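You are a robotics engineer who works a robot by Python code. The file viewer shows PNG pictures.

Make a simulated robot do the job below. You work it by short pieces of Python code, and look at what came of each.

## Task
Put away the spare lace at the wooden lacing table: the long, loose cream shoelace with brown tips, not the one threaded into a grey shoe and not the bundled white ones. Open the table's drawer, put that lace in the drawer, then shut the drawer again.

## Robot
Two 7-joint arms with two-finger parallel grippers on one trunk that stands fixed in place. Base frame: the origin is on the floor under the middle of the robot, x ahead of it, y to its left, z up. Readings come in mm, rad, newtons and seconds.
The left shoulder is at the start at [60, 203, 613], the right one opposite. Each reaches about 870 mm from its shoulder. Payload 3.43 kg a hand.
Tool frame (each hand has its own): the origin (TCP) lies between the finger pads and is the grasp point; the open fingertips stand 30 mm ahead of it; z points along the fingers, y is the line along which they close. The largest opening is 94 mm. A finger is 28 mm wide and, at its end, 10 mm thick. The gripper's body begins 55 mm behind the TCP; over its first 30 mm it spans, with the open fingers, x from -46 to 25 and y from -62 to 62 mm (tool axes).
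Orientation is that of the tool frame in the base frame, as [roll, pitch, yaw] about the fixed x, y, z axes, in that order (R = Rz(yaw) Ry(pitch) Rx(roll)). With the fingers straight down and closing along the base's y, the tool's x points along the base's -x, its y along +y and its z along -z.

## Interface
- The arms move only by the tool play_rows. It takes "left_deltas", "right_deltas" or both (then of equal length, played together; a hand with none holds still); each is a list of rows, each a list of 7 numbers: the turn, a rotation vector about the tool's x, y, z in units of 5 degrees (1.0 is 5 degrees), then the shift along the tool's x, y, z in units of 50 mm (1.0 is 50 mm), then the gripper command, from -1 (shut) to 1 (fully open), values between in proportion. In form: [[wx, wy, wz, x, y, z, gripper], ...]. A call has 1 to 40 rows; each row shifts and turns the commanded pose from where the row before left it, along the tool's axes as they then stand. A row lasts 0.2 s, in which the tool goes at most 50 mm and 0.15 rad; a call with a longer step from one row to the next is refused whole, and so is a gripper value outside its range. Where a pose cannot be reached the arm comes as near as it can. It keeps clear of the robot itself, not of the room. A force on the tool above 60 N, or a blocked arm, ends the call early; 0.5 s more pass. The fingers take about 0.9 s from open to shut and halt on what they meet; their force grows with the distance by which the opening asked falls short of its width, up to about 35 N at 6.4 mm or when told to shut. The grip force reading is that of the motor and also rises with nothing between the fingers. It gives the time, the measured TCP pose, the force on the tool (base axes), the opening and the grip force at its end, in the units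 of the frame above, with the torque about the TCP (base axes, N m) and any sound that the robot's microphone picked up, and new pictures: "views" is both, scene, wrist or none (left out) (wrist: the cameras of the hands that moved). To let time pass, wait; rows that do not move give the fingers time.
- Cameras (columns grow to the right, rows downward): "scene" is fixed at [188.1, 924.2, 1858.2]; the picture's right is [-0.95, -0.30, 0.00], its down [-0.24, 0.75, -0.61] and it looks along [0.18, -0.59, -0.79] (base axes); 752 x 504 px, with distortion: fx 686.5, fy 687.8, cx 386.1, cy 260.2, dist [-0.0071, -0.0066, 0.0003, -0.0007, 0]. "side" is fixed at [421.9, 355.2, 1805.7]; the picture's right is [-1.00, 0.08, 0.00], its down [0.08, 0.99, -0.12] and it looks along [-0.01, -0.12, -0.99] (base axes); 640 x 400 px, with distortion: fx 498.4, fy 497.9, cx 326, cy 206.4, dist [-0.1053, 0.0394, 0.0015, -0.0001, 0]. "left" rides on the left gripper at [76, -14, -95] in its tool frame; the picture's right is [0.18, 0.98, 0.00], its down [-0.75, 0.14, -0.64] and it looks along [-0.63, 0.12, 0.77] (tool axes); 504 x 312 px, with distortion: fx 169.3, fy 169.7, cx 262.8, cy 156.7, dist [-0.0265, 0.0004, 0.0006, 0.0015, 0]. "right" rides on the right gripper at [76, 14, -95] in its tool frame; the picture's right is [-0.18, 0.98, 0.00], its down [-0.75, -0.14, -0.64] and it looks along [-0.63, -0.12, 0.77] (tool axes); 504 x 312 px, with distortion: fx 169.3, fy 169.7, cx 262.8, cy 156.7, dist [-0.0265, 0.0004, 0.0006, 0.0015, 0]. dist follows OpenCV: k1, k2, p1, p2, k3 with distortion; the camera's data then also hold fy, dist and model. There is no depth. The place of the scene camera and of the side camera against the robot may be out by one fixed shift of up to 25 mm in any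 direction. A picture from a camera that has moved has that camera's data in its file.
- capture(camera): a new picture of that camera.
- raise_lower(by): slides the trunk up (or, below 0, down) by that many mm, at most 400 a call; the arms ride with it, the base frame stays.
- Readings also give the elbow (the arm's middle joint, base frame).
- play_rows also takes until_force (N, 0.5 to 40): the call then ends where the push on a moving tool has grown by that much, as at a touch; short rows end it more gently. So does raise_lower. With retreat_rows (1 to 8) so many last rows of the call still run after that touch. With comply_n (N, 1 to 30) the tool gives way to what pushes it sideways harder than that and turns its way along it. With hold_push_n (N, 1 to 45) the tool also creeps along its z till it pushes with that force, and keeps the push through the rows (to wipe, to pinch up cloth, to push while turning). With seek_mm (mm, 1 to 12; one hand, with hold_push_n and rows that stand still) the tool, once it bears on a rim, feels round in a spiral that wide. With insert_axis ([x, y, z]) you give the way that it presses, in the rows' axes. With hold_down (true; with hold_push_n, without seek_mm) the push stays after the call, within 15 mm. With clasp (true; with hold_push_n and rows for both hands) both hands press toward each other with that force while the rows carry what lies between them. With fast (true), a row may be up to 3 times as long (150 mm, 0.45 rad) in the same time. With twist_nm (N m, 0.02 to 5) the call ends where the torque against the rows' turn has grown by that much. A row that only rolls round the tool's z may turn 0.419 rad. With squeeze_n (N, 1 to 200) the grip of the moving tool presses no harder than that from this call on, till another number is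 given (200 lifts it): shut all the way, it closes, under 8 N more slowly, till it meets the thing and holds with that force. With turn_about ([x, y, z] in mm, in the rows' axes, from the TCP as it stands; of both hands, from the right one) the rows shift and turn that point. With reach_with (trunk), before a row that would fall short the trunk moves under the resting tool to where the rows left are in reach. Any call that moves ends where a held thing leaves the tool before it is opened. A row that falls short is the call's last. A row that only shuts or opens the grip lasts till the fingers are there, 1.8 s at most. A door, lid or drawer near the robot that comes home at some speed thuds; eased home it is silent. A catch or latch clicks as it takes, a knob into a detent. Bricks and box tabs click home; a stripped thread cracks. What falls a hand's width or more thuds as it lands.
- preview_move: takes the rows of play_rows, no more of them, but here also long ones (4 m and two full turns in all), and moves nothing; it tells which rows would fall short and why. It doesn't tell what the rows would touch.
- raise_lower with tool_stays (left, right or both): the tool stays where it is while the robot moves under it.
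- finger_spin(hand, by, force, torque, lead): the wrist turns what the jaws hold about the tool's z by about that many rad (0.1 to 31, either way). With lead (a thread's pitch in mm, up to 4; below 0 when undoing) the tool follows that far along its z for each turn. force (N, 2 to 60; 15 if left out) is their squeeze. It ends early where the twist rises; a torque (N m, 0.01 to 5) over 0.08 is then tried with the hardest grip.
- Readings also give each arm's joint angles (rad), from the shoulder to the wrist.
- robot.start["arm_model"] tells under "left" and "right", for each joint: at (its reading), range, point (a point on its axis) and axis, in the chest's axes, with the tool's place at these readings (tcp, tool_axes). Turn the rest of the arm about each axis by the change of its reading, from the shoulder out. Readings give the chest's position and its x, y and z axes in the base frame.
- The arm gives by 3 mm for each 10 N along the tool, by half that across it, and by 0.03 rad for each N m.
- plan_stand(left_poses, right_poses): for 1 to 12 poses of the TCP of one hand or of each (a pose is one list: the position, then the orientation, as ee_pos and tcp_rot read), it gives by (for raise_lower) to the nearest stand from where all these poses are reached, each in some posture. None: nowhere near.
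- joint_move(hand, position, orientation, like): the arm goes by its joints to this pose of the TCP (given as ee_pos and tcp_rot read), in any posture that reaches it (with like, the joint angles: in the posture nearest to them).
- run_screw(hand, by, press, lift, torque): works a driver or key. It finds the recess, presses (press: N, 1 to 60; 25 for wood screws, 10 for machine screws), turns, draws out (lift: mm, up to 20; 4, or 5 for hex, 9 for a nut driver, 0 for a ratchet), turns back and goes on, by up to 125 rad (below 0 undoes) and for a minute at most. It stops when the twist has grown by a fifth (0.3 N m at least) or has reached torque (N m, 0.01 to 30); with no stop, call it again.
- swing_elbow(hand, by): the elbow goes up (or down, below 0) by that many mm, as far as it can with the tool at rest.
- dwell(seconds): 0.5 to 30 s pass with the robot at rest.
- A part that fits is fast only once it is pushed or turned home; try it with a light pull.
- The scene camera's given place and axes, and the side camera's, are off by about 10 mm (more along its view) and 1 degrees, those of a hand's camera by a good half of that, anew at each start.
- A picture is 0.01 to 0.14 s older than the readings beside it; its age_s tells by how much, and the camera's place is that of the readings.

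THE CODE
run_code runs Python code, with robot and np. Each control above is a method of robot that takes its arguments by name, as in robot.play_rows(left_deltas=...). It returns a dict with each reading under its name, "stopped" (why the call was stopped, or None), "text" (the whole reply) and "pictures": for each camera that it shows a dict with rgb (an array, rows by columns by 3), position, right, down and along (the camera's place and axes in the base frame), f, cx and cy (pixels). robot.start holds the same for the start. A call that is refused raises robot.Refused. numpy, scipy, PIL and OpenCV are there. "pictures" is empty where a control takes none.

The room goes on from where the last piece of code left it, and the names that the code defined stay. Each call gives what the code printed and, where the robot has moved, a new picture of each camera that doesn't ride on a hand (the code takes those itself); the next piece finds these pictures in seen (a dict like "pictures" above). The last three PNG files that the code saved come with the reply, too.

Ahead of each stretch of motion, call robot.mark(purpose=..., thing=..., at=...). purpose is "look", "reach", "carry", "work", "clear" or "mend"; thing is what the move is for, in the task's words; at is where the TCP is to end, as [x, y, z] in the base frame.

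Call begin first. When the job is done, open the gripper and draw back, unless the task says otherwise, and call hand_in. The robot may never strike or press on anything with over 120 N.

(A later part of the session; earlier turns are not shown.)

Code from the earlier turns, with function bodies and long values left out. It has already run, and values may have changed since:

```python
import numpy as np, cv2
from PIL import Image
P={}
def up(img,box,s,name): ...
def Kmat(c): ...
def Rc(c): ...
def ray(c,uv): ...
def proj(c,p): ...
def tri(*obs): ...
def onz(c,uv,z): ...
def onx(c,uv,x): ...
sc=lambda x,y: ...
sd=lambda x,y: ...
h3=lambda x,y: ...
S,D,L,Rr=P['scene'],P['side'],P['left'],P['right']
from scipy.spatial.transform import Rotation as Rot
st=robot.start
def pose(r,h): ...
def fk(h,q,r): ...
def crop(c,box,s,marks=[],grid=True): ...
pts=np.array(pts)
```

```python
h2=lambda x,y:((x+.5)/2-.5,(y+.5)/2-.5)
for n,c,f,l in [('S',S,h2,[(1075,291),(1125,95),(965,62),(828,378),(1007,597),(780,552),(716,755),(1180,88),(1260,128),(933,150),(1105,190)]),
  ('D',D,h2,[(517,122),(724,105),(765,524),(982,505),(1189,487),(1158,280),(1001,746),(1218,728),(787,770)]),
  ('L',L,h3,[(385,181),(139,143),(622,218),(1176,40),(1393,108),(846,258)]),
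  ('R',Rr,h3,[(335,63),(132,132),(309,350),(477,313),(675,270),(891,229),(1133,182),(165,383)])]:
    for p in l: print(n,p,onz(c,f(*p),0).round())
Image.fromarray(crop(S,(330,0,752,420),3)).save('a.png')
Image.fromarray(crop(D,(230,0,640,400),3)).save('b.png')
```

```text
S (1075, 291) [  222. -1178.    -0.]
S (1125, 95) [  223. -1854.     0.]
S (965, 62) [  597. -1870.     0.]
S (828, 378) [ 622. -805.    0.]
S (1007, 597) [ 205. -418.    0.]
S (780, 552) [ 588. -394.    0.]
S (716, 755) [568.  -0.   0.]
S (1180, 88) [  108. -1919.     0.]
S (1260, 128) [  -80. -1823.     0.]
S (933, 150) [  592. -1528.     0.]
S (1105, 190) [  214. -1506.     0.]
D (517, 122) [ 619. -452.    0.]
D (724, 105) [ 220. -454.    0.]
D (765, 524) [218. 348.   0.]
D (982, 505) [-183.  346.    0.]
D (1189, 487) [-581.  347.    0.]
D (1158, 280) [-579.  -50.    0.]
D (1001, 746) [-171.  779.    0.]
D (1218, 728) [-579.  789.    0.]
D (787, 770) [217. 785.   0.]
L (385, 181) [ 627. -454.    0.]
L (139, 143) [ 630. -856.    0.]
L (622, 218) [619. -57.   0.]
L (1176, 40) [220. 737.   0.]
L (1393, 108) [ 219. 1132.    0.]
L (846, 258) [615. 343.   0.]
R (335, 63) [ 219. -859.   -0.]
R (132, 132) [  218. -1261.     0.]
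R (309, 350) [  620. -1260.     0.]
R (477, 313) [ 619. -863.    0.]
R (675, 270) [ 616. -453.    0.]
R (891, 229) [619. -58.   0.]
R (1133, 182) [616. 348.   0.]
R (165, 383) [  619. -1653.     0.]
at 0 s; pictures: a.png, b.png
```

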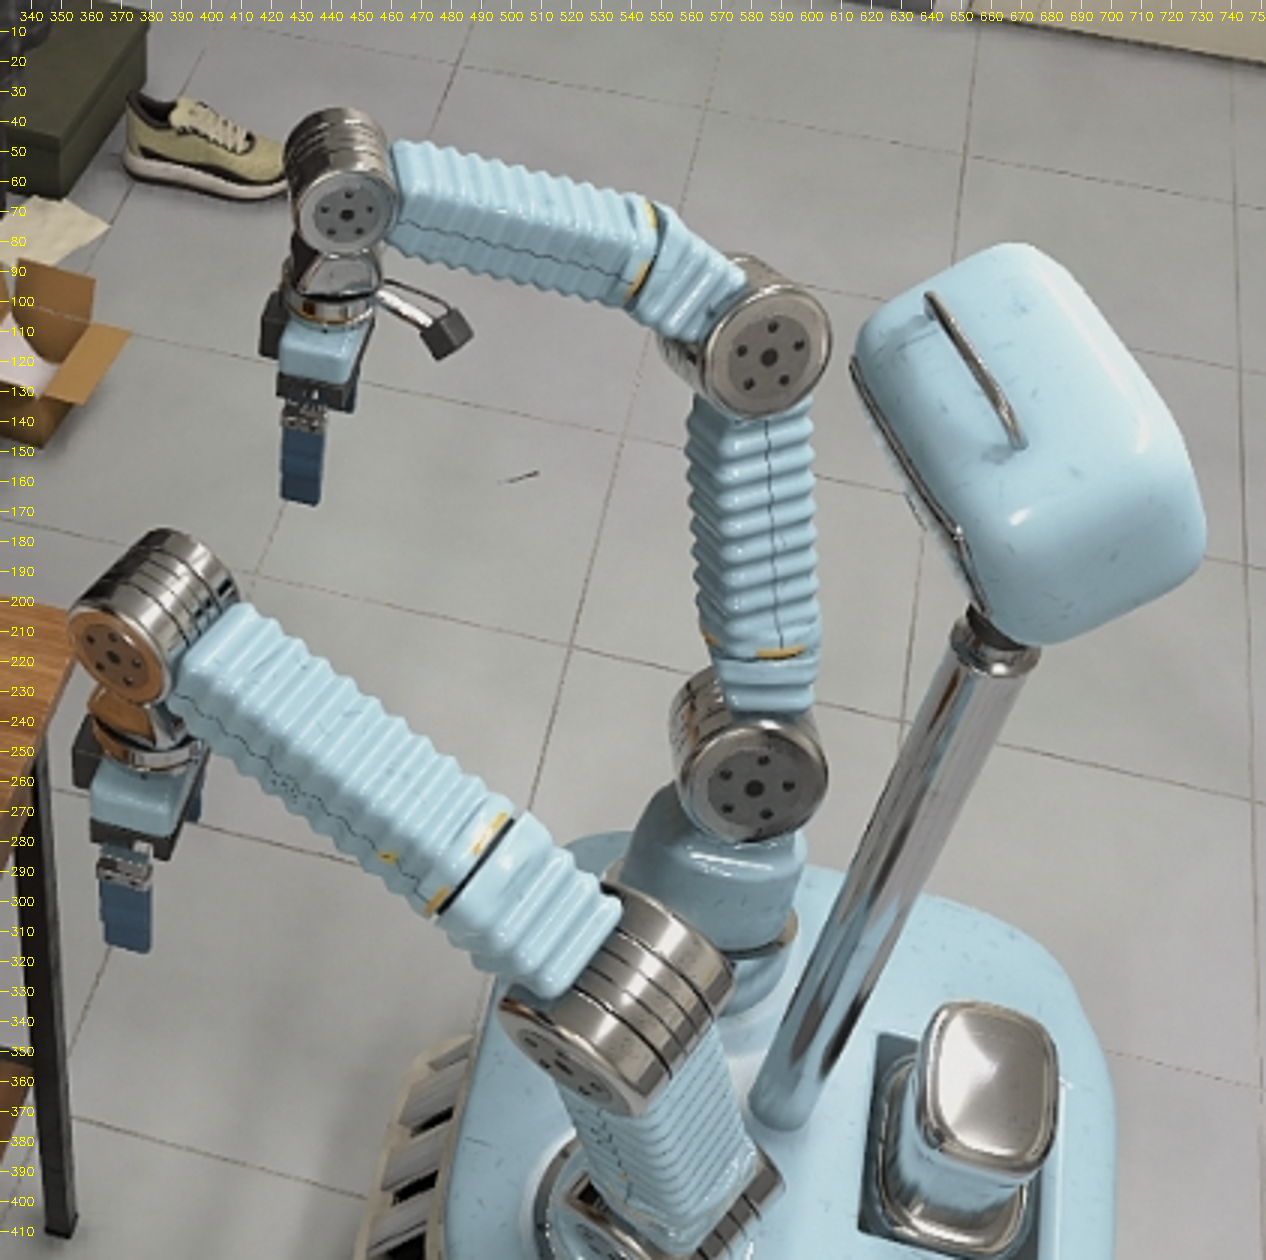

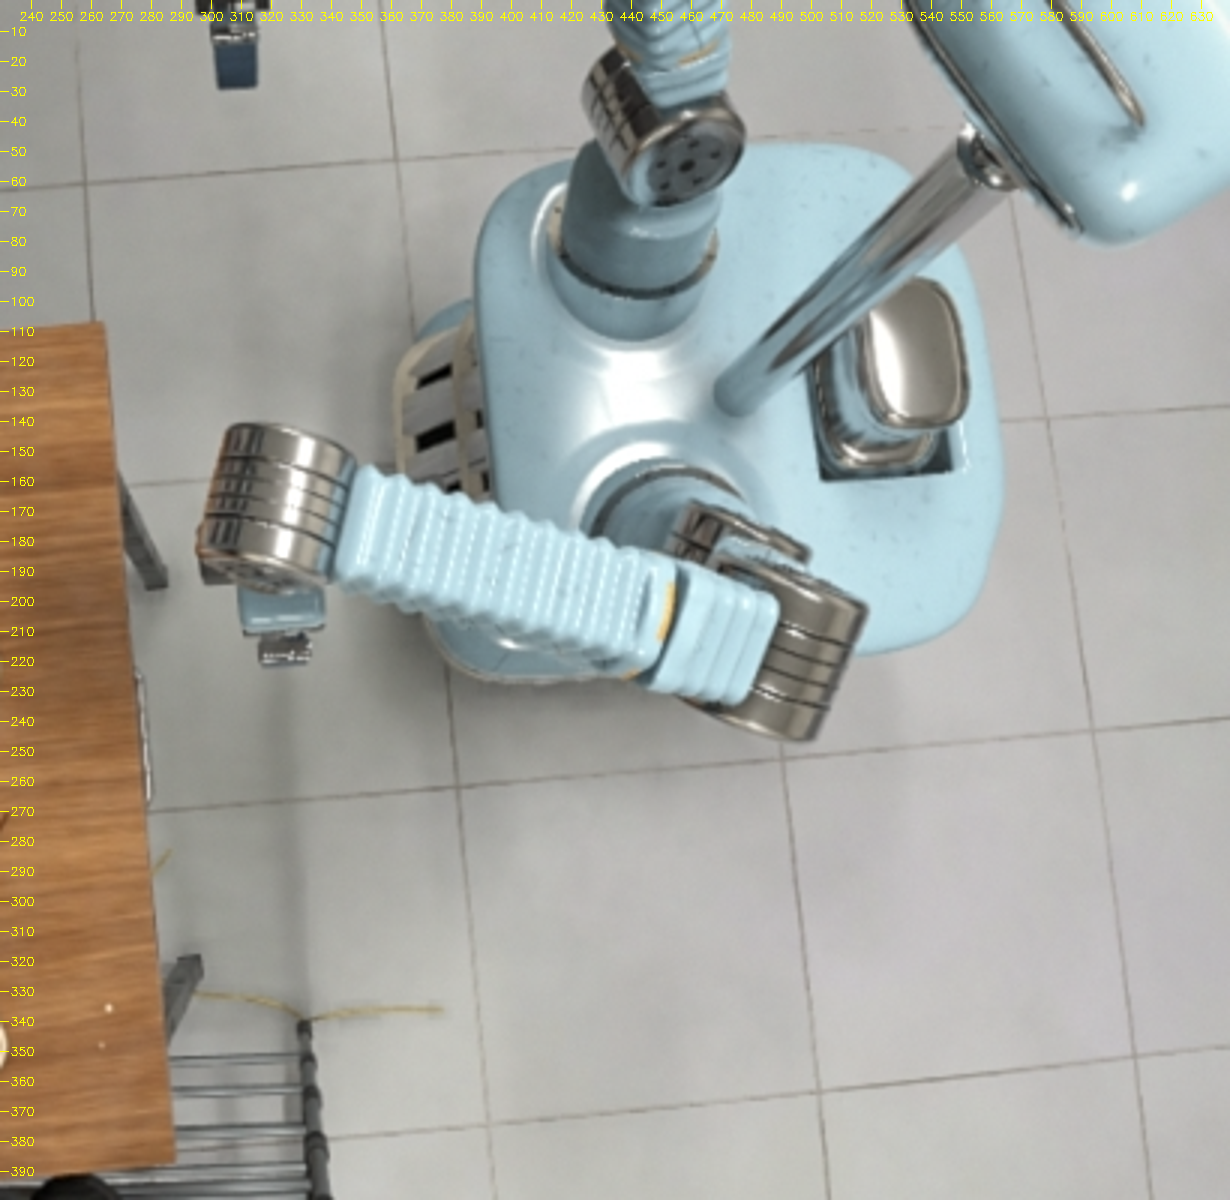

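```python
from scipy.optimize import least_squares
s3=lambda x,y:(330+(x+.5)/3-.5,(y+.5)/3-.5)
d3=lambda x,y:(230+(x+.5)/3-.5,(y+.5)/3-.5)
s4=lambda x,y:(340+(x+.5)/4-.5,20+(y+.5)/4-.5)
d5=lambda x,y:(280+(x+.5)/5-.5,(y+.5)/5-.5)
w6=lambda x,y:(150+(x+.5)/6-.5,80+(y+.5)/6-.5)
cams={'S':S,'D':D,'L':L,'R':Rr}
tiles=[('S',s3(622,438),0,-3),('S',s3(566,638),0,-2),('S',s3(255,566),1,-2),('S',s3(703,141),0,-5),('S',s3(456,93),1,-5),('S',s3(963,162),-1,-5),
('D',d3(86,184),1,-1),('D',d3(396,159),0,-1),('D',d3(458,787),0,1),('D',d3(783,758),-1,1),('D',d3(1093,731),-2,1),('D',d3(1047,419),-2,0),('D',d3(820,1092),-1,2),('D',d3(1136,1057),-2,2),('D',d3(491,1124),0,2),
('L',h3(385,181),1,-1),('L',h3(139,143),1,-2),('L',h3(622,218),1,0),('L',h3(1176,40),0,2),('L',h3(1393,108),0,3),('L',h3(846,258),1,1),
('R',h3(335,63),0,-2),('R',h3(132,132),0,-3),('R',h3(309,350),1,-3),('R',h3(477,313),1,-2),('R',h3(675,270),1,-1),('R',h3(891,229),1,0),('R',h3(1133,182),1,1),('R',h3(165,383),1,-4)]
tiles=[t for t in tiles if t[3]!=-5]
free={'c+':[('S',sc(495,1130)),('D',sd(634,1188)),('L',h3(1484,708))],
'c-':[('D',sd(538,69)),('L',h3(258,608))],
'crumb':[('S',sc(152,852)),('D',sd(238,1074))],
'crumb2':[('S',sc(514,882)),('D',sd(545,984)),('L',h3(1271,729))],
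'tip':[('S',sc(516,600)),('D',sd(410,724))],
'tipb':[('S',sc(480,624)),('D',sd(393,760))],
'tip2b':[('S',sc(222,682)),('D',sd(207,902))],
'cross':[('S',sc(580,340)),('D',sd(331,432))]}
dz={'c+':0,'c-':0,'crumb':1,'crumb2':1,'tip':2,'tipb':2,'tip2b':2,'cross':4}
J={h:fk(h,st[h+'_joint angles'],st) for h in('left','right')}
TP={h:pose(st,h) for h in('left','right')}
def adj(c,v):
    c=dict(c);R=Rc(c);c['position']=np.array(c['position'])+R@v[3:];R=R@Rot.from_rotvec(v[:3]).as_matrix()
    c['right'],c['down'],c['along']=R.T;return c
def res(v,show=False):
    C={n:adj(cams[n],v[6*i:6*i+6]) for i,n in enumerate('SDLR')}
    gx,gy,ga,k2,k4,k6,tz,fo,fw,fz=v[24:34];r=[]
    def add(n,p,uv,s=1,tag=''):
        e=proj(C[n],p)[0]-uv;r.extend(e/s)
        if show:print(tag,n,e.round(1),end='; ')
    for n,uv,i,j in tiles: add(n,np.array([gx+400*(i-ga*j),gy+400*(j+ga*i),0]),uv,.7,'tile')
    for n,uv,h,i,k in[('S',s4(423,206),'right',5,k6),('S',s4(986,397),'right',3,k4),('S',s4(966,971),'right',1,k2),('S',s4(111,797),'left',5,k6),('S',s4(711,1347),'left',3,k4),('D',d5(895,275),'right',1,k2),('D',d5(180,957),'left',5,k6)]:
        add(n,J[h][0][i]+J[h][1][i]*k,uv,1,'joint')
    for n,uv,h,q in[('S',s4(334,586),'right',(-fw,fo,fz)),('S',s4(385,595),'right',(fw,fo,fz)),('S',s4(100,1180),'left',(-fw,fo,fz)),('S',s4(160,1192),'left',(fw,fo,fz)),('D',d5(113,150),'right',(-fw,fo,fz)),('D',d5(179,146),'right',(fw,fo,fz)),
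      ('L',w6(345,203),'left',(fw,-47,fz)),('L',w6(352,365),'left',(-fw,-47,fz)),('L',w6(1012,313),'left',(fw,47,fz)),('L',w6(952,455),'left',(-fw,47,fz)),
      ('R',w6(305,246),'right',(fw,-47,fz)),('R',w6(380,405),'right',(-fw,-47,fz)),('R',w6(1040,112),'right',(fw,47,fz)),('R',w6(1035,305),'right',(-fw,47,fz))]:
        add(n,TP[h][0]+TP[h][1]@q,uv,1,'fing')
    for i,(k,o) in enumerate(free.items()):
        p=np.r_[v[34+2*i:36+2*i],tz+dz[k]]
        for n,uv in o: add(n,p,uv,.5,k)
    for i in range(4):
        r.extend(v[6*i:6*i+3]/(.017 if i<2 else .01));r.extend(v[6*i+3:6*i+6]/(18 if i<2 else 6))
    r+=[(fo-55)/2,(fw-13.5)/1,(fz-30)/.7,ga/.003]
    return np.array(r)
v0=np.r_[np.zeros(24),219,-55,0,58,55,42,830,55,13.5,30,np.concatenate([tri(*[(cams[n],uv) for n,uv in o])[0][:2] for o in free.values()])]
sol=least_squares(res,v0,x_scale='jac',loss='soft_l1');v=sol.x
res(v,True);print();np.set_printoptions(suppress=True,precision=3,linewidth=150)
print(v[:24].reshape(4,6),v[24:34],dict(zip(free,v[34:].reshape(-1,2).round(1))))
print(np.sqrt(np.diag(np.linalg.inv(sol.jac.T@sol.jac)))[24:34])
CAL=dict(zip(['scene','side','left','right'],v[:24].reshape(4,6)))
def cal(p,n): return adj(p[n],CAL[n])
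S0,D0,L0,R0=[cal(P,n) for n in CAL]
print('handle -y corner',tri((S0,sc(768,592)),(D0,sd(587,543)),(L0,h3(838,514))))
print('handle +y corner',tri((S0,sc(700,758)),(D0,sd(601,703))))
Image.fromarray(np.hstack([crop(S0,(285,300,335,375),14),crop(D0,(255,210,300,285),14)])).save('a.png')
Image.fromarray(crop(L0,(255,150,330,205),16)).save('b.png')
```

```text
tile S [-0.2 -3.1]; tile S [0.5 0.6]; tile S [-0.3  0.9]; tile D [-0.3  0.3]; tile D [0.2 0.5]; tile D [-0.1 -0.1]; tile D [-0.   0.1]; tile D [ 0.4 -0.3]; tile D [ 0.2 -0.5]; tile D [-0.2 -0.2]; tile D [ 0.2 -0.1]; tile D [-0.9  0.1]; tile L [-0.4 -0.4]; tile L [-0.2 -0.4]; tile L [0.1 0.8]; tile L [0.  0.1]; tile L [ 0.3 -0. ]; tile L [-0.5  1. ]; tile R [-0.1 -0.4]; tile R [ 0.2 -0. ]; tile R [0.1 0.1]; tile R [ 0.8 -0.1]; tile R [-0.4  0.5]; tile R [ 0.6 -0.5]; tile R [-0.1  0.1]; tile R [-0.7  0.4]; joint S [0.6 0.2]; joint S [ 0.6 -0.1]; joint S [ 0.1 -0.5]; joint S [1.3 0.7]; joint S [0.4 0.1]; joint D [0.6 0.1]; joint D [0.9 0.1]; fing S [ 0.2 -0.5]; fing S [-0.5 -0.1]; fing S [-0.1 -1. ]; fing S [-0.9 -0.3]; fing D [0.4 0.4]; fing D [0.1 0.2]; fing L [1.2 0.7]; fing L [0.8 0.7]; fing L [-0.9 -0.2]; fing L [-1.4 -0.4]; fing R [ 0.1 -0.3]; fing R [0.2 0.5]; fing R [-0.1  0. ]; fing R [-0.4  0. ]; c+ S [-0.4 -1.2]; c+ D [-0.1  0.1]; c+ L [ 0.4 -0.5]; c- D [-0.3  0.3]; c- L [-0.1 -0.2]; crumb S [ 0.1 -0.1]; crumb D [-0.1  0.1]; crumb2 S [0.1 0.2]; crumb2 D [ 0.1 -0.1]; crumb2 L [-0.1  0.4]; tip S [-0.2  0.1]; tip D [ 0.2 -0.2]; tipb S [-0.   0.2]; tipb D [-0.  -0.2]; tip2b S [0.2 0.2]; tip2b D [-0.3 -0. ]; cross S [-0.2  0. ]; cross D [ 0.1 -0.1]; 
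[[  0.007   0.007  -0.002  -8.623 -16.877  -5.332]
 [  0.002   0.      0.003  -6.957  -0.064  -0.526]
 [ -0.008  -0.002   0.006   0.014  -2.546  -6.453]
 [  0.002  -0.002   0.002   0.741   4.646   8.496]] [224.    -56.295  -0.     56.218  46.719  35.684 849.914  55.727  13.605  29.906] {'c+': array([517.4, 567. ]), 'c-': array([526.4,  24. ]), 'crumb': array([700.4, 500.8]), 'crumb2': array([551.6, 469. ]), 'tip': array([607.1, 342. ]), 'tipb': array([616.7, 358.4]), 'tip2b': array([710.4, 419. ]), 'cross': array([637. , 198.6])}
[2.912 2.578 0.002 3.473 2.416 1.851 1.567 1.395 0.337 0.66 ]
handle -y corner (array([527.2, 250.8, 761.3]), [1.6, 3.6, 2.6])
handle +y corner (array([527.2, 338.9, 750.9]), [2.6, 2.6])
at 0 s; pictures: a.png, b.png
```

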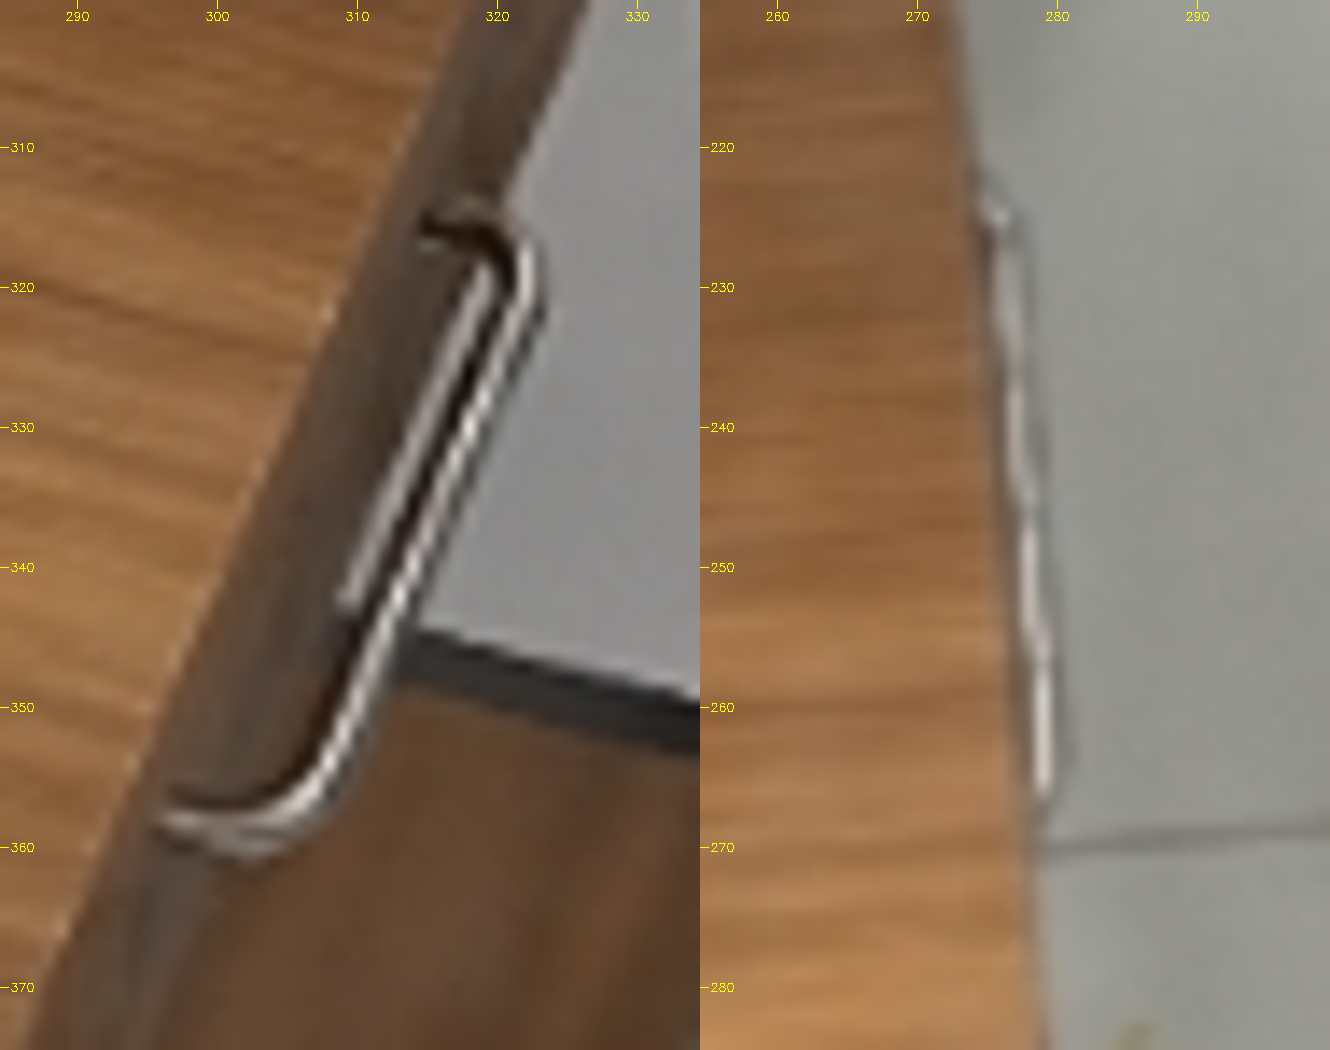

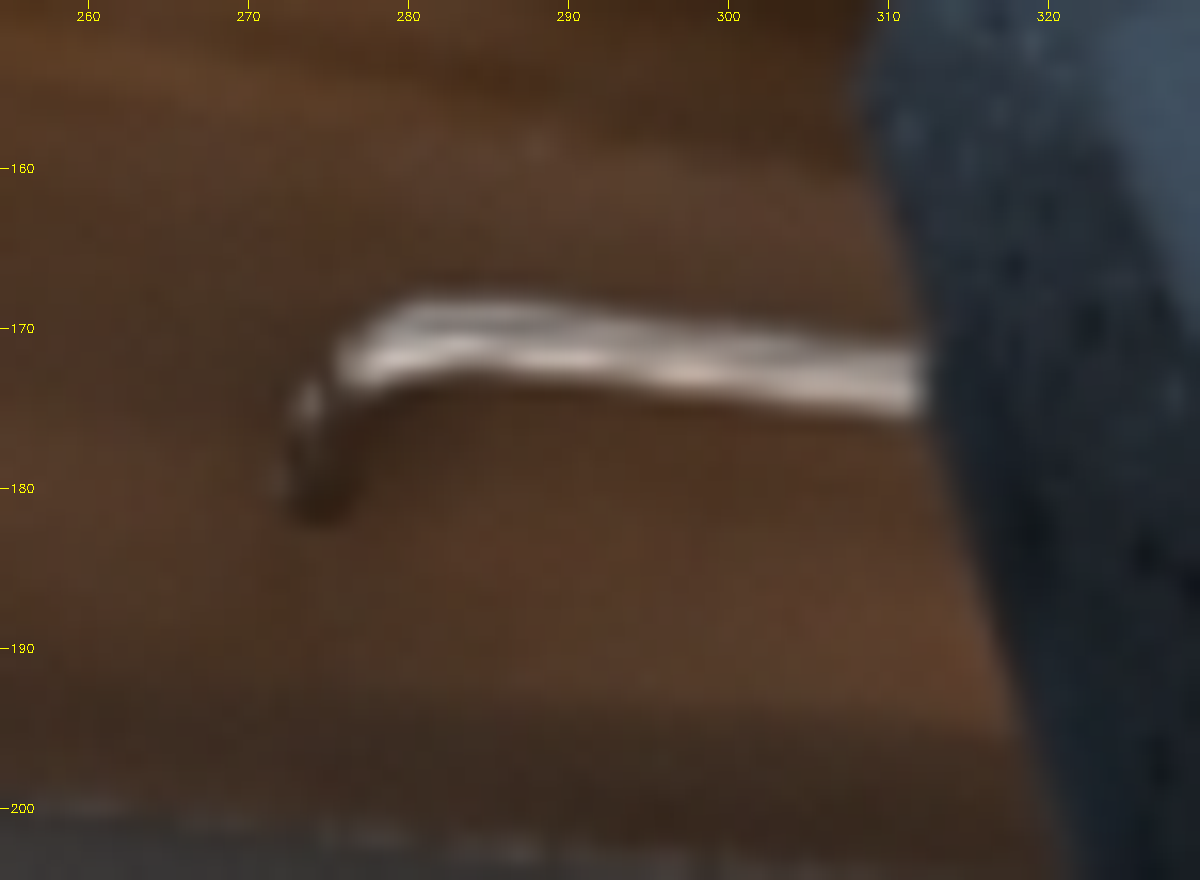

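```python
def ortho(c,z,xr,yr,s=2):
    # picture: up = +x, left = +y
    xs=np.arange(xr[1],xr[0],-1/s);ys=np.arange(yr[1],yr[0],-1/s)
    X,Y=np.meshgrid(xs,ys,indexing='ij')
    q=(np.c_[X.ravel(),Y.ravel(),np.full(X.size,z)]-c['position'])@Rc(c)
    a=q[:,0]/q[:,2];b=q[:,1]/q[:,2];k1,k2,p1,p2,k3=c['dist'];r2=a*a+b*b;g=1+k1*r2+k2*r2*r2
    u=(a*g+2*p1*a*b+p2*(r2+2*a*a))*c['f']+c['cx'];w=(b*g+p1*(r2+2*b*b)+2*p2*a*b)*c['fy']+c['cy']
    u[q[:,2]<=0]=-9
    im=cv2.remap(c['rgb'],u.reshape(X.shape).astype('f4'),w.reshape(X.shape).astype('f4'),cv2.INTER_CUBIC)
    o=im.copy()
    for x in range((xr[0]//50+1)*50,xr[1],50):
        r=int((xr[1]-x)*s);cv2.line(o,(0,r),(im.shape[1],r),(0,255,255),1)
    for y in range((yr[0]//50+1)*50,yr[1],50):
        r=int((yr[1]-y)*s);cv2.line(o,(r,0),(r,im.shape[0]),(0,255,255),1)
    im=cv2.addWeighted(im,.75,o,.25,0)
    for x in range((xr[0]//50+1)*50,xr[1],50): cv2.putText(im,str(x),(2,int((xr[1]-x)*s)-2),0,.45,(0,255,255),1)
    for y in range((yr[0]//50+1)*50,yr[1],50): cv2.putText(im,str(y),(int((yr[1]-y)*s)+2,14),0,.45,(0,255,255),1)
    return im
Image.fromarray(ortho(D0,852,(500,780),(90,560),3)).save('a.png')
Image.fromarray(ortho(S0,852,(500,780),(90,560),3)).save('b.png')
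for z in (750,755,760,765,770):
    print(z,onz(L0,(300,172.3),z),onz(L0,(285,170.6),z),onz(S0,(314.3,337),z),onz(D0,(277.5,245),z))
    print('   feet',onz(L0,(274.5,180),z),onz(S0,(314.5,315),z),onz(S0,(295.5,357.7),z))
for uv in [(210,149.3),(290,158.5),h3(1180,516),h3(615,448),(300,194)]: print(onx(L0,uv,553))
print(onx(L0,h3(290,575),526.4),onx(L0,h3(1455,676),517.4))
```

```text
750 [535.201 288.169 750.   ] [535.727 261.642 750.   ] [529.931 288.697 750.   ] [526.84  294.665 750.   ]
   feet [562.015 249.289 750.   ] [547.574 241.482 750.   ] [547.264 341.609 750.   ]
755 [530.461 285.707 755.   ] [530.974 259.828 755.   ] [528.459 291.496 755.   ] [526.376 294.949 755.   ]
   feet [556.619 247.776 755.   ] [546.023 244.491 755.   ] [545.714 344.172 755.   ]
760 [525.721 283.244 760.   ] [526.221 258.013 760.   ] [526.987 294.294 760.   ] [525.912 295.233 760.   ]
   feet [551.224 246.264 760.   ] [544.472 247.5   760.   ] [544.165 346.736 760.   ]
765 [520.981 280.782 765.   ] [521.468 256.199 765.   ] [525.515 297.093 765.   ] [525.448 295.517 765.   ]
   feet [545.829 244.752 765.   ] [542.921 250.509 765.   ] [542.615 349.299 765.   ]
770 [516.241 278.319 770.   ] [516.715 254.385 770.   ] [524.043 299.892 770.   ] [524.985 295.801 770.   ]
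   feet [540.433 243.239 770.   ] [541.371 253.518 770.   ] [541.066 351.862 770.   ]
[553.    124.199 700.086]
[553.    282.675 694.703]
[553.    523.514 690.891]
[553.    114.516 701.334]
[553.    288.338 782.446]
[526.4    25.034 834.927] [517.4   567.024 833.741]
at 0 s; pictures: a.png, b.png
```

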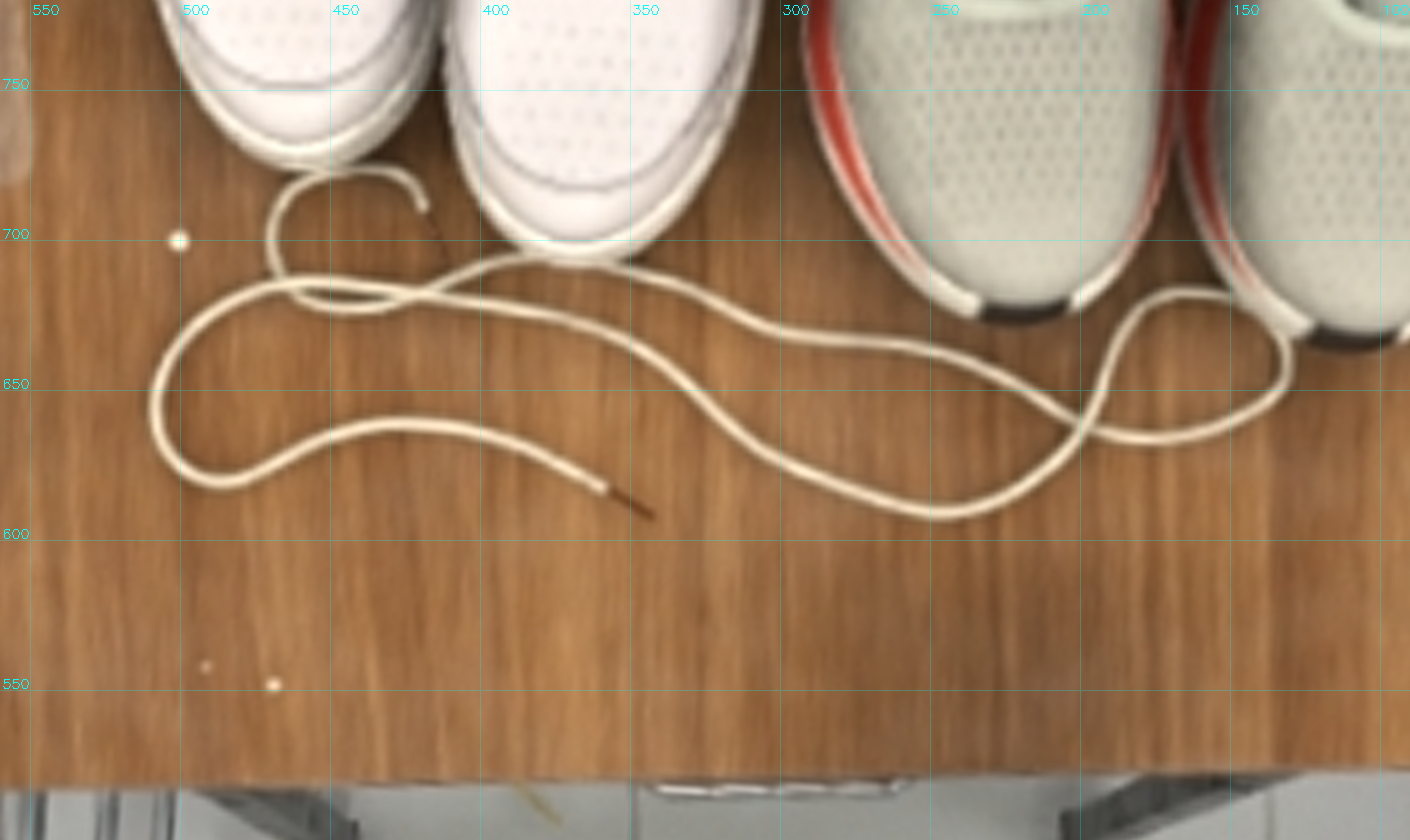

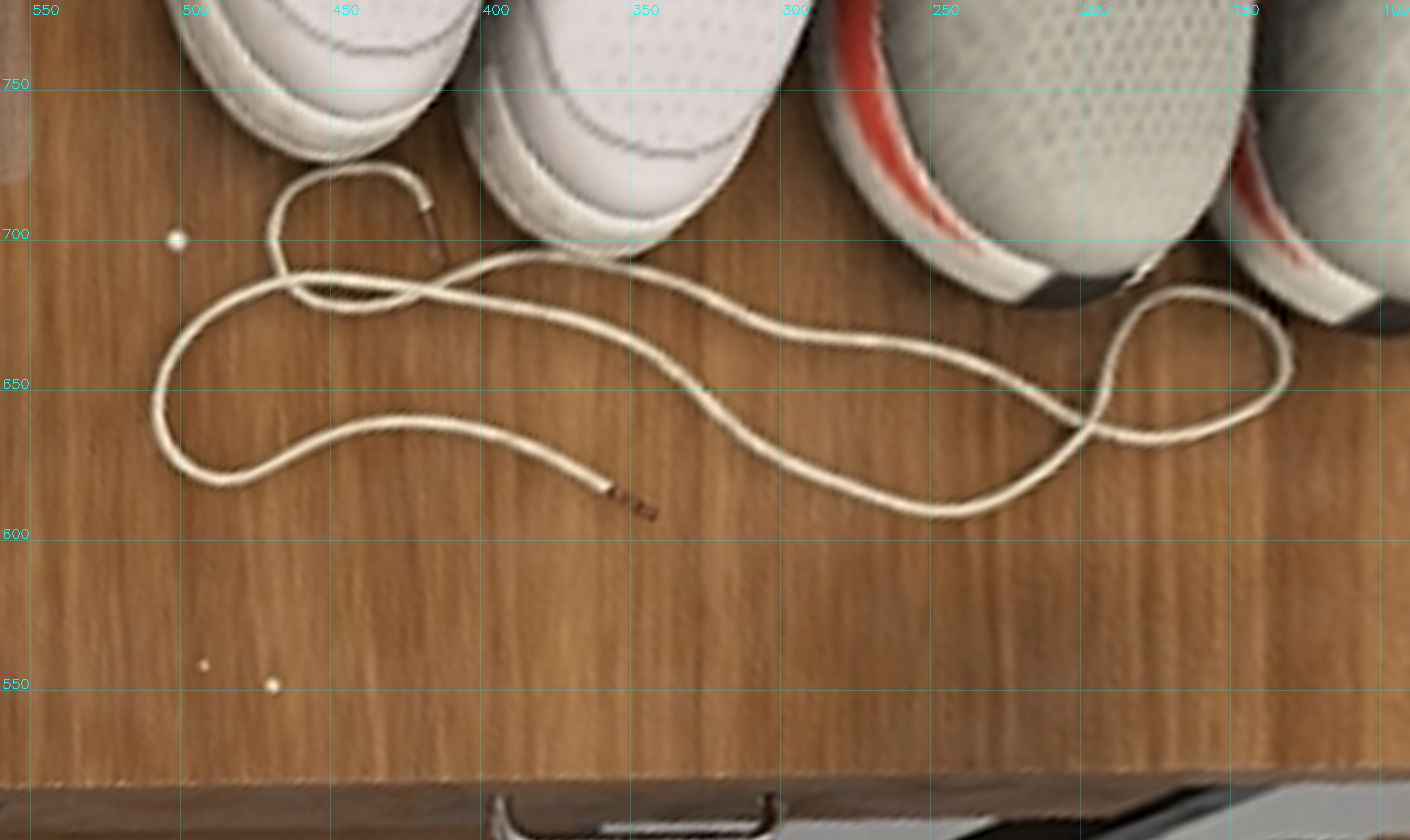

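```python
from scipy.spatial.transform import Slerp, RotationSpline
from scipy.interpolate import CubicSpline, PchipInterpolator
rad=np.radians
def Rz(a): return Rot.from_euler('z',a,degrees=True).as_matrix()
def Ry(a): return Rot.from_euler('y',a,degrees=True).as_matrix()
RD=np.diag([-1.,1,-1])
YAW=0.8
def Rh(t,yaw=YAW,s=1): return Rz(yaw)@Ry(-(90-t))@Rz(90*s)@RD      # t: degrees below level
def Rl(az,t): return Rz(az)@Ry(-t)@RD                               # t: degrees off vertical
def g(w): return float(np.clip(w/47-1,-1,1))
def rows_from(p,R,poses,grips):
    out=[]
    for (q,Q),w in zip(poses,grips):
        out.append([*(Rot.from_matrix(R.T@Q).as_rotvec()/rad(5)),*(R.T@(q-p)/50),g(w)]);p,R=q,Q
    return [[float(x) for x in r] for r in out]
def path(keys,step=30,astep=.11,ease=True):
    ps=np.array([k[0] for k in keys],float);Rs=Rot.from_matrix([k[1] for k in keys])
    d=[max(np.linalg.norm(ps[i+1]-ps[i])/step,(Rs[i].inv()*Rs[i+1]).magnitude()/astep,1e-3) for i in range(len(ps)-1)]
    t=np.r_[0,np.cumsum(d)];n=int(np.ceil(t[-1]))+(2 if ease else 0)
    w=np.ones(n)
    if ease and n>=4: w[0]=w[-1]=.35;w[1]=w[-2]=.75
    u=np.clip(np.cumsum(w)/w.sum()*t[-1],0,t[-1])
    f=PchipInterpolator(t,ps);sl=Slerp(t,Rs)
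    return [(f(x),sl(x).as_matrix()) for x in u]
def p6(p,R): return [float(x) for x in np.r_[p,Rot.from_matrix(R).as_euler('xyz')]]
BAR=np.array([526,296,760.]);AX=Rz(YAW)@[1,0,0]
p0,Rs0=pose(st,'left')
for s in (1,-1):
  for t,t2 in ((25,25),(30,30),(28,50)):
    R=Rh(t,s=s);R2=Rh(t2,s=s);G=BAR-18*R[:,2]
    ps=path([(p0,Rs0),(G-50*R[:,2],R)],astep=.14)+path([(G-50*R[:,2],R),(G,R)],ease=False)
    n=len(ps)
    ps+=path([(G,R),(BAR-260*AX-18*R2[:,2],R2)],step=20.01,ease=False)
    r=robot.preview_move(left_deltas=rows_from(p0,Rs0,ps,[30]*len(ps)))
    print(s,t,t2,n,len(ps),r['text'])
print(r.keys())
for az,t in((58,15),(58,20),(58,25),(58,30),(58,40),(50,20),(50,25)):
    R=Rl(az,t);p=np.array([663,321,850.5])-R@[14,0,30]
    print(az,t,robot.plan_stand(left_poses=[p6(p,R)])['text'])
```

```text
1 25 25 18 31 every row is in reach
1 30 30 18 31 every row is in reach
1 28 50 18 31 every row is in reach
-1 25 25 18 31 left hand would fall short: row 31 (row 31: joint 4 at its end (1 is at the shoulder); short by 10.0 mm and 0.0 rad; the last pose is in reach with the trunk moved by -50.0 mm; with reach_with the robot looks for a place from which the rows are in reach)
-1 30 30 17 30 every row is in reach
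-1 28 50 18 31 every row is in reach
dict_keys(['stopped', 'text', 'every row is in reach', 'pictures'])
58 15 by: None
58 20 by: None
58 25 by: None
58 30 by: None
58 40 by: None
50 20 by: None
50 25 by: None
at 0 s; pictures: scene, side
```

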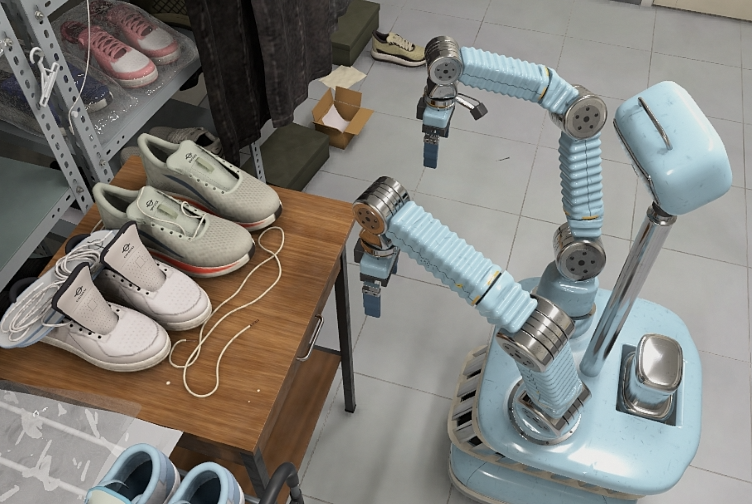

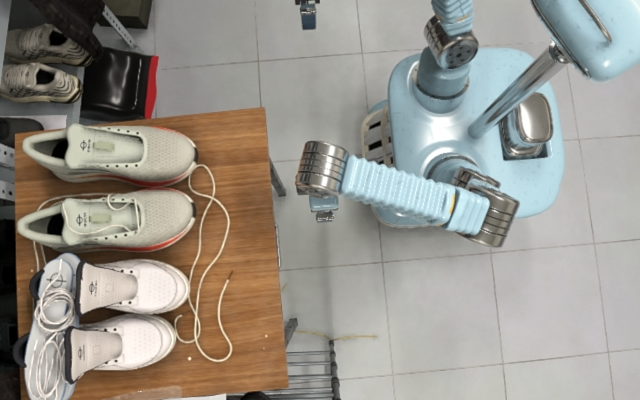

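```python
RNG=np.array(st['arm_model']['left']['range'])
def ik(h,p,R,q0,dz=0,r=st):
    def f(q):
        j,a,t,T=fk(h,q,r);return np.r_[t+[0,0,dz]-p,300*Rot.from_matrix(T.T@R).as_rotvec(),.3*(q-q0)]
    s=least_squares(f,np.clip(q0,RNG[:,0]+.03,RNG[:,1]-.03),bounds=(RNG[:,0]+.02,RNG[:,1]-.02),max_nfev=60)
    return s.x,np.linalg.norm(s.fun[:6])
q0=np.array(st['left_joint angles'])
for pt,az,t in(((663,321),58,20),((663,321),58,30),((663,321),58,45),((663,321),45,30),((663,321),45,45),((620,218),-50,20),((620,218),-50,35),((609,245),90,0),((635,203),-45,30)):
    R=Rl(az,t);p=np.array([*pt,850.5])-R@[14,0,30]
    print(pt,az,t,robot.plan_stand(left_poses=[p6(p,R)])['text'],ik('left',p,R,q0,80))
    print('    ',robot.preview_move(left_deltas=rows_from(p0,Rs0,[(p,R)],[40]))['text'])
print(robot.plan_stand(left_poses=[p6(p0,Rs0)]))
```

```text
(663, 321) 58 20 by: None (array([-0.167,  0.878, -0.283,  0.221, -0.439,  1.79 ,  0.821]), np.float64(19.92027243067946))
     left hand would fall short: row 1 (row 1: joint 6 at its end (1 is at the shoulder); short by 109.0 mm and 0.436 rad; no clear posture reaches the last pose from here; with reach_with the robot looks for a place from which the rows are in reach)
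(663, 321) 58 30 by: None (array([-0.256,  0.804, -0.324,  0.431, -0.56 ,  1.629,  0.898]), np.float64(0.002651830283646883))
     left hand would fall short: row 1 (row 1: the arm is stretched; short by 72.0 mm and 0.297 rad; no clear posture reaches the last pose from here; it does with the tool turned by [0.14, -0.471, -0.192] rad about the base axes; with reach_with the robot looks for a place from which the rows are in reach)
(663, 321) 58 45 by: None (array([-0.533,  0.636, -0.594,  0.967, -0.709,  1.259,  1.136]), np.float64(0.013800449812720371))
     every row is in reach
(663, 321) 45 30 by: None (array([-0.27 ,  0.656, -0.286,  0.69 , -0.545,  1.444,  0.756]), np.float64(0.0006549658198635878))
     left hand would fall short: row 1 (row 1: the arm is stretched; short by 56.0 mm and 0.209 rad; the last pose is in reach with the trunk moved by 50.0 mm; with reach_with the robot looks for a place from which the rows are in reach)
(663, 321) 45 45 by: None (array([-0.42 ,  0.481, -0.341,  1.14 , -0.853,  1.125,  1.049]), np.float64(0.0007570056184743748))
     every row is in reach
(620, 218) -50 20 by: None (array([-0.075,  0.616,  0.143,  0.673, -0.198,  1.648, -0.764]), np.float64(0.0011265871313449881))
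     left hand would fall short: row 1 (row 1: joint 6 at its end (1 is at the shoulder); short by 46.0 mm and 0.209 rad; the last pose is in reach with the trunk moved by 50.0 mm; with reach_with the robot looks for a place from which the rows are in reach)
(620, 218) -50 35 by: None (array([ 0.049,  0.416,  0.149,  1.036,  0.046,  1.305, -0.87 ]), np.float64(0.0007077806536702826))
     every row is in reach
(609, 245) 90 0 by: None (array([-0.245,  0.808, -0.493,  0.347,  0.001,  1.987,  1.468]), np.float64(13.051532480616391))
     left hand would fall short: row 1 (row 1: joint 6 at its end (1 is at the shoulder); short by 96.0 mm and 0.768 rad; no clear posture reaches the last pose from here; with reach_with the robot looks for a place from which the rows are in reach)
(635, 203) -45 30 by: None (array([-0.032,  0.506,  0.151,  0.901, -0.093,  1.376, -0.698]), np.float64(0.0005640944964612962))
     left hand would fall short: row 1 (row 1: the arm is stretched; short by 20.0 mm and 0.087 rad; the last pose is in reach with the trunk moved by 50.0 mm; with reach_with the robot looks for a place from which the rows are in reach)
{'stopped': None, 'text': 'by: 0.0', 'by': 0.0, 'pictures': {}}
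at 0 s; pictures: scene, side
```

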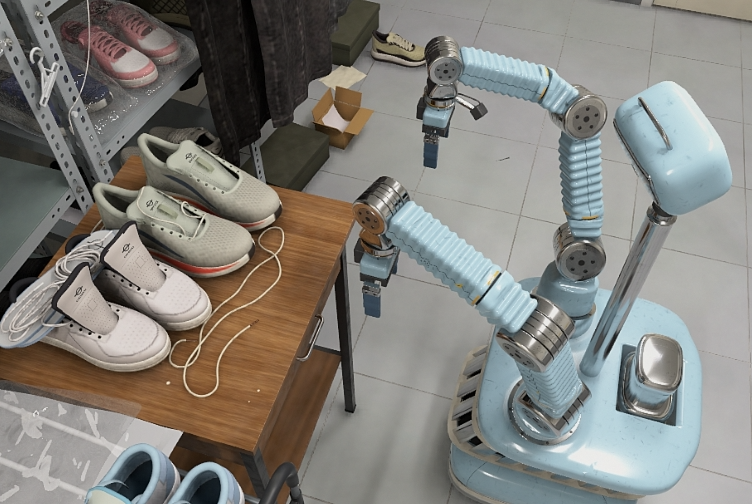

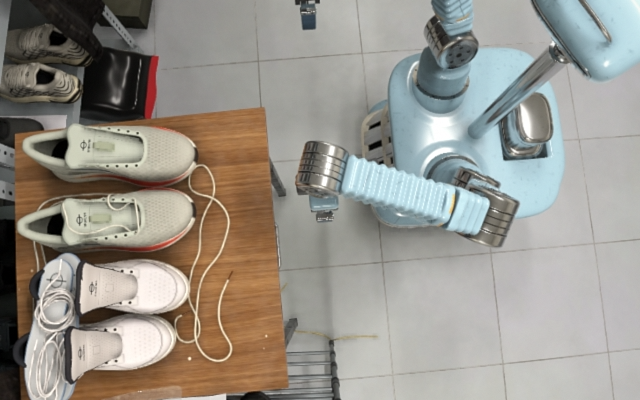

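```python
RH=Rh(28);G=BAR-18*RH[:,2];PRE=G-40*RH[:,2]
ps=path([(p0,Rs0),(PRE,RH)],astep=.135)
# clearance of hand corners from the table edge on the way
corn=np.array([[x,y,z] for x in(-46,25) for y in(-62,62) for z in(-55,-85)]+[[x,y,30] for x in(-14,14) for y in(-40,40)])
print(max((p+corn@R.T)[:,0].max() for p,R in ps))
robot.mark(purpose='reach',thing='drawer handle',at=[float(x) for x in G])
r=robot.play_rows(left_deltas=rows_from(p0,Rs0,ps,np.interp(np.arange(len(ps)),[0,len(ps)-6],[88,30])),views='both')
print(r['text']);print(PRE,p6(PRE,RH))
L1=cal(r['pictures'],'left')
mk=np.array([BAR+[0,y,0] for y in(-48,-30,0,30,48)]+[BAR+[25,y,0] for y in(-48,48)])
Image.fromarray(crop(L1,(0,0,504,312),3,proj(L1,mk),grid=False)).save('a.png')
```

```text
520.252379801264
clock: 4.3
left_ee_pos: [475.1, 294.6, 788.3]
left_tcp_rot: [-2.056, 0.0, -1.554]
left_contact_force: [-0.2, 0.1, -0.1]
left_wrist_torque: [-0.01, 0.02, 0.01]
left_gripper_width: 30.1
left_grasp_force: 0.1
left_joint angles: [0.223, -0.356, 0.192, 2.185, -0.496, 0.22, 1.794]
left_elbow: [-19.4, 292.1, 933.0]
right_ee_pos: [423.3, -202.7, 857.4]
right_tcp_rot: [3.141, -0.001, 3.14]
right_contact_force: [-0.8, 0.9, -0.3]
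right_wrist_torque: [-0.03, -0.01, 0.03]
right_gripper_width: 94.2
right_grasp_force: 0.0
right_joint angles: [-0.159, 0.159, 0.295, 1.248, -0.377, 1.88, 0.365]
right_elbow: [145.4, -296.0, 934.1]
left joints allow a turn about the tool's z of: [5.411, -2.793]
trunk travel left (down, up): [-168.0, 82.0]
chest position: [0.6, -0.5, 611.8]
chest axes: [[1.0, 0.0, -0.0014], [0.0, 1.0, -0.0002], [0.0014, 0.0002, 1.0]]
[474.794 295.285 787.229] [474.79403145328035, 295.2849833357524, 787.2293506415816, -2.0594885173533086, 2.220446049250313e-16, -1.5568336927789421]
at 4 s; pictures: scene, side, a.png
```

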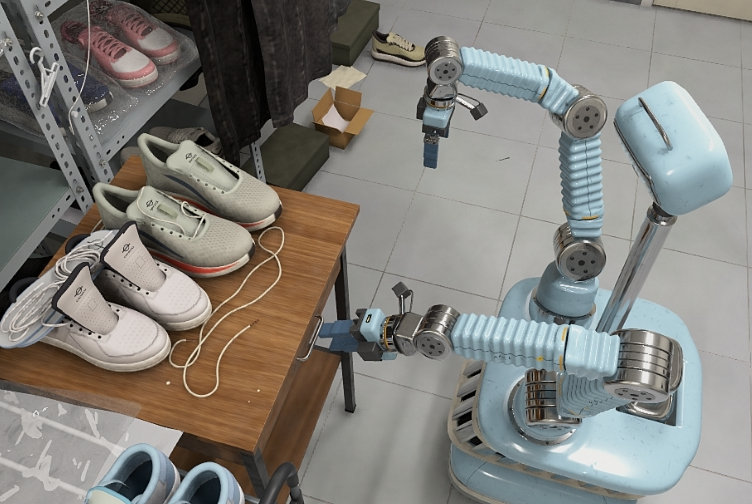

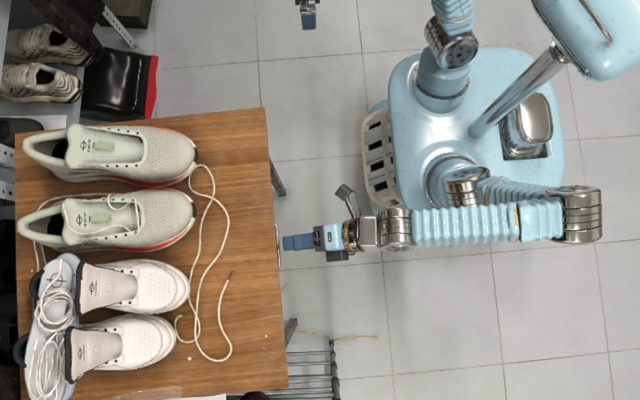

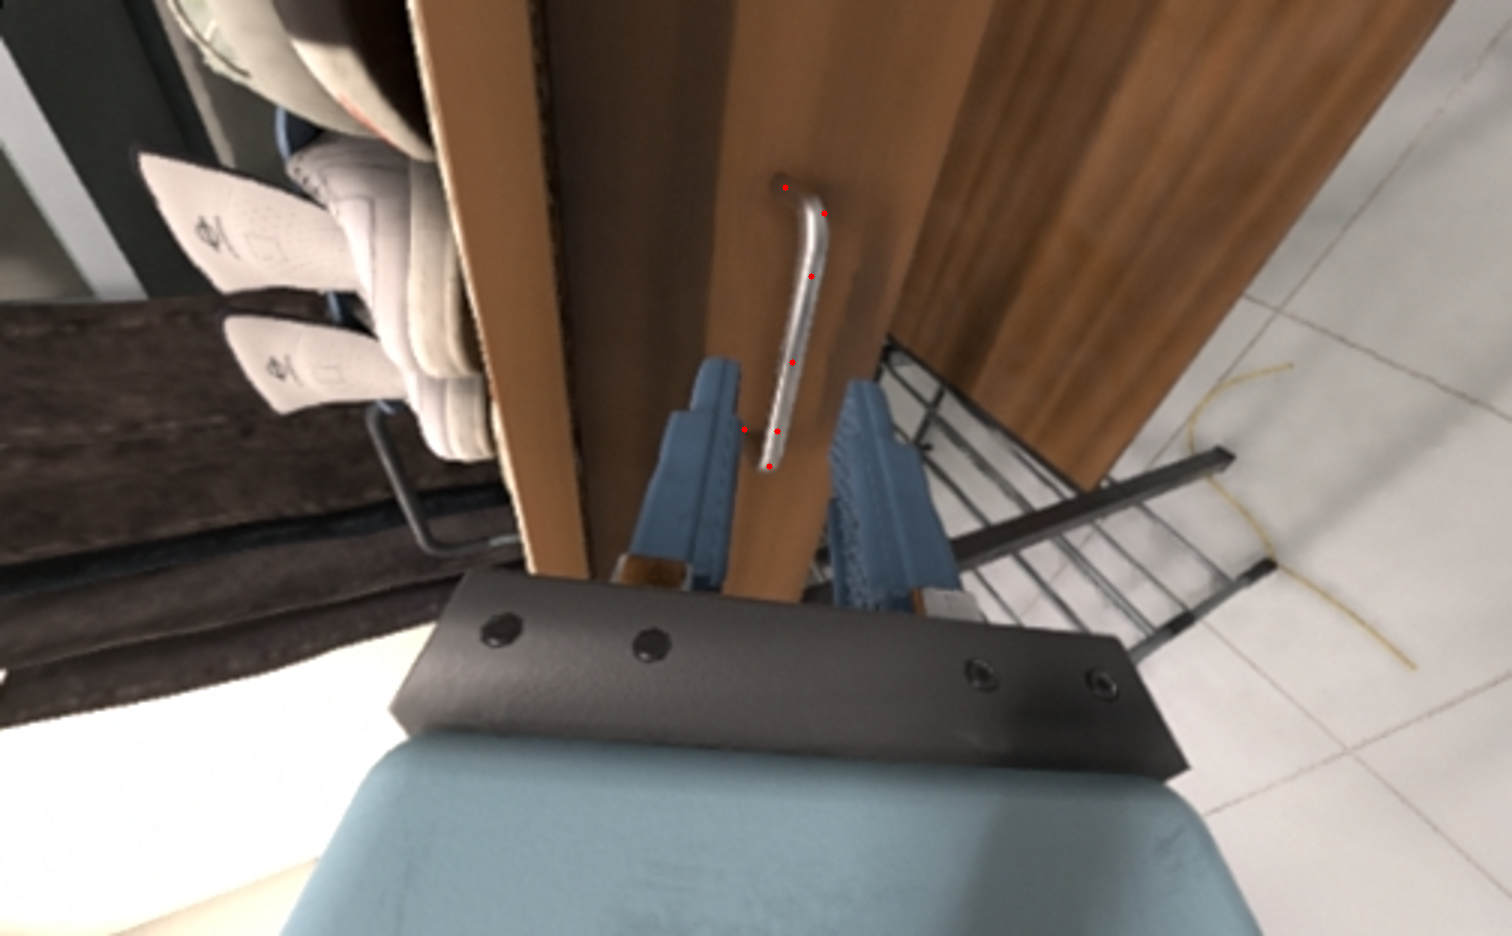

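```python
def short(r):
    for k in ['stopped','clock','left_ee_pos','left_tcp_rot','left_contact_force','left_wrist_torque','left_gripper_width','left_grasp_force','left_joint angles','left_elbow','chest position']: print(k,r.get(k))
    print([l for l in r['text'].split('\n') if not l.startswith(('left_','right_','chest','clock'))])
p,R=pose(r,'left')
Gc=G+[0,0,.5]
ps=[(p+(Gc-p)*u,RH) for u in(.3,.65,.9,1,1)]
r=robot.play_rows(left_deltas=rows_from(p,R,ps,[30,26,22,22,0]),views='wrist')
short(r)
p,R=pose(r,'left')
ds=np.cumsum([4,8,12]+[16]*13+[10,5,3])
print(ds[-1],robot.preview_move(left_deltas=rows_from(p,R,[(p-d*AX,R) for d in ds],[0]*len(ds)))['text'])
Image.fromarray(crop(cal(r['pictures'],'left'),(0,0,504,312),3,grid=False)).save('a.png')
```

```text
stopped None
clock 6.2
left_ee_pos [510.2, 295.6, 769.1]
left_tcp_rot [-2.063, -0.006, -1.558]
left_contact_force [-1.9, -0.3, -0.4]
left_wrist_torque [-0.08, 0.04, 0.09]
left_gripper_width 7.7
left_grasp_force 35.1
left_joint angles [0.367, -0.243, 0.307, 2.143, -0.559, 0.147, 1.859]
left_elbow [15.7, 295.5, 942.3]
chest position [0.7, -0.4, 611.7]
["left joints allow a turn about the tool's z of: [5.411, -2.793]", 'trunk travel left (down, up): [-168.0, 82.0]']
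250 every row is in reach
at 6 s; pictures: scene, side, a.png
```

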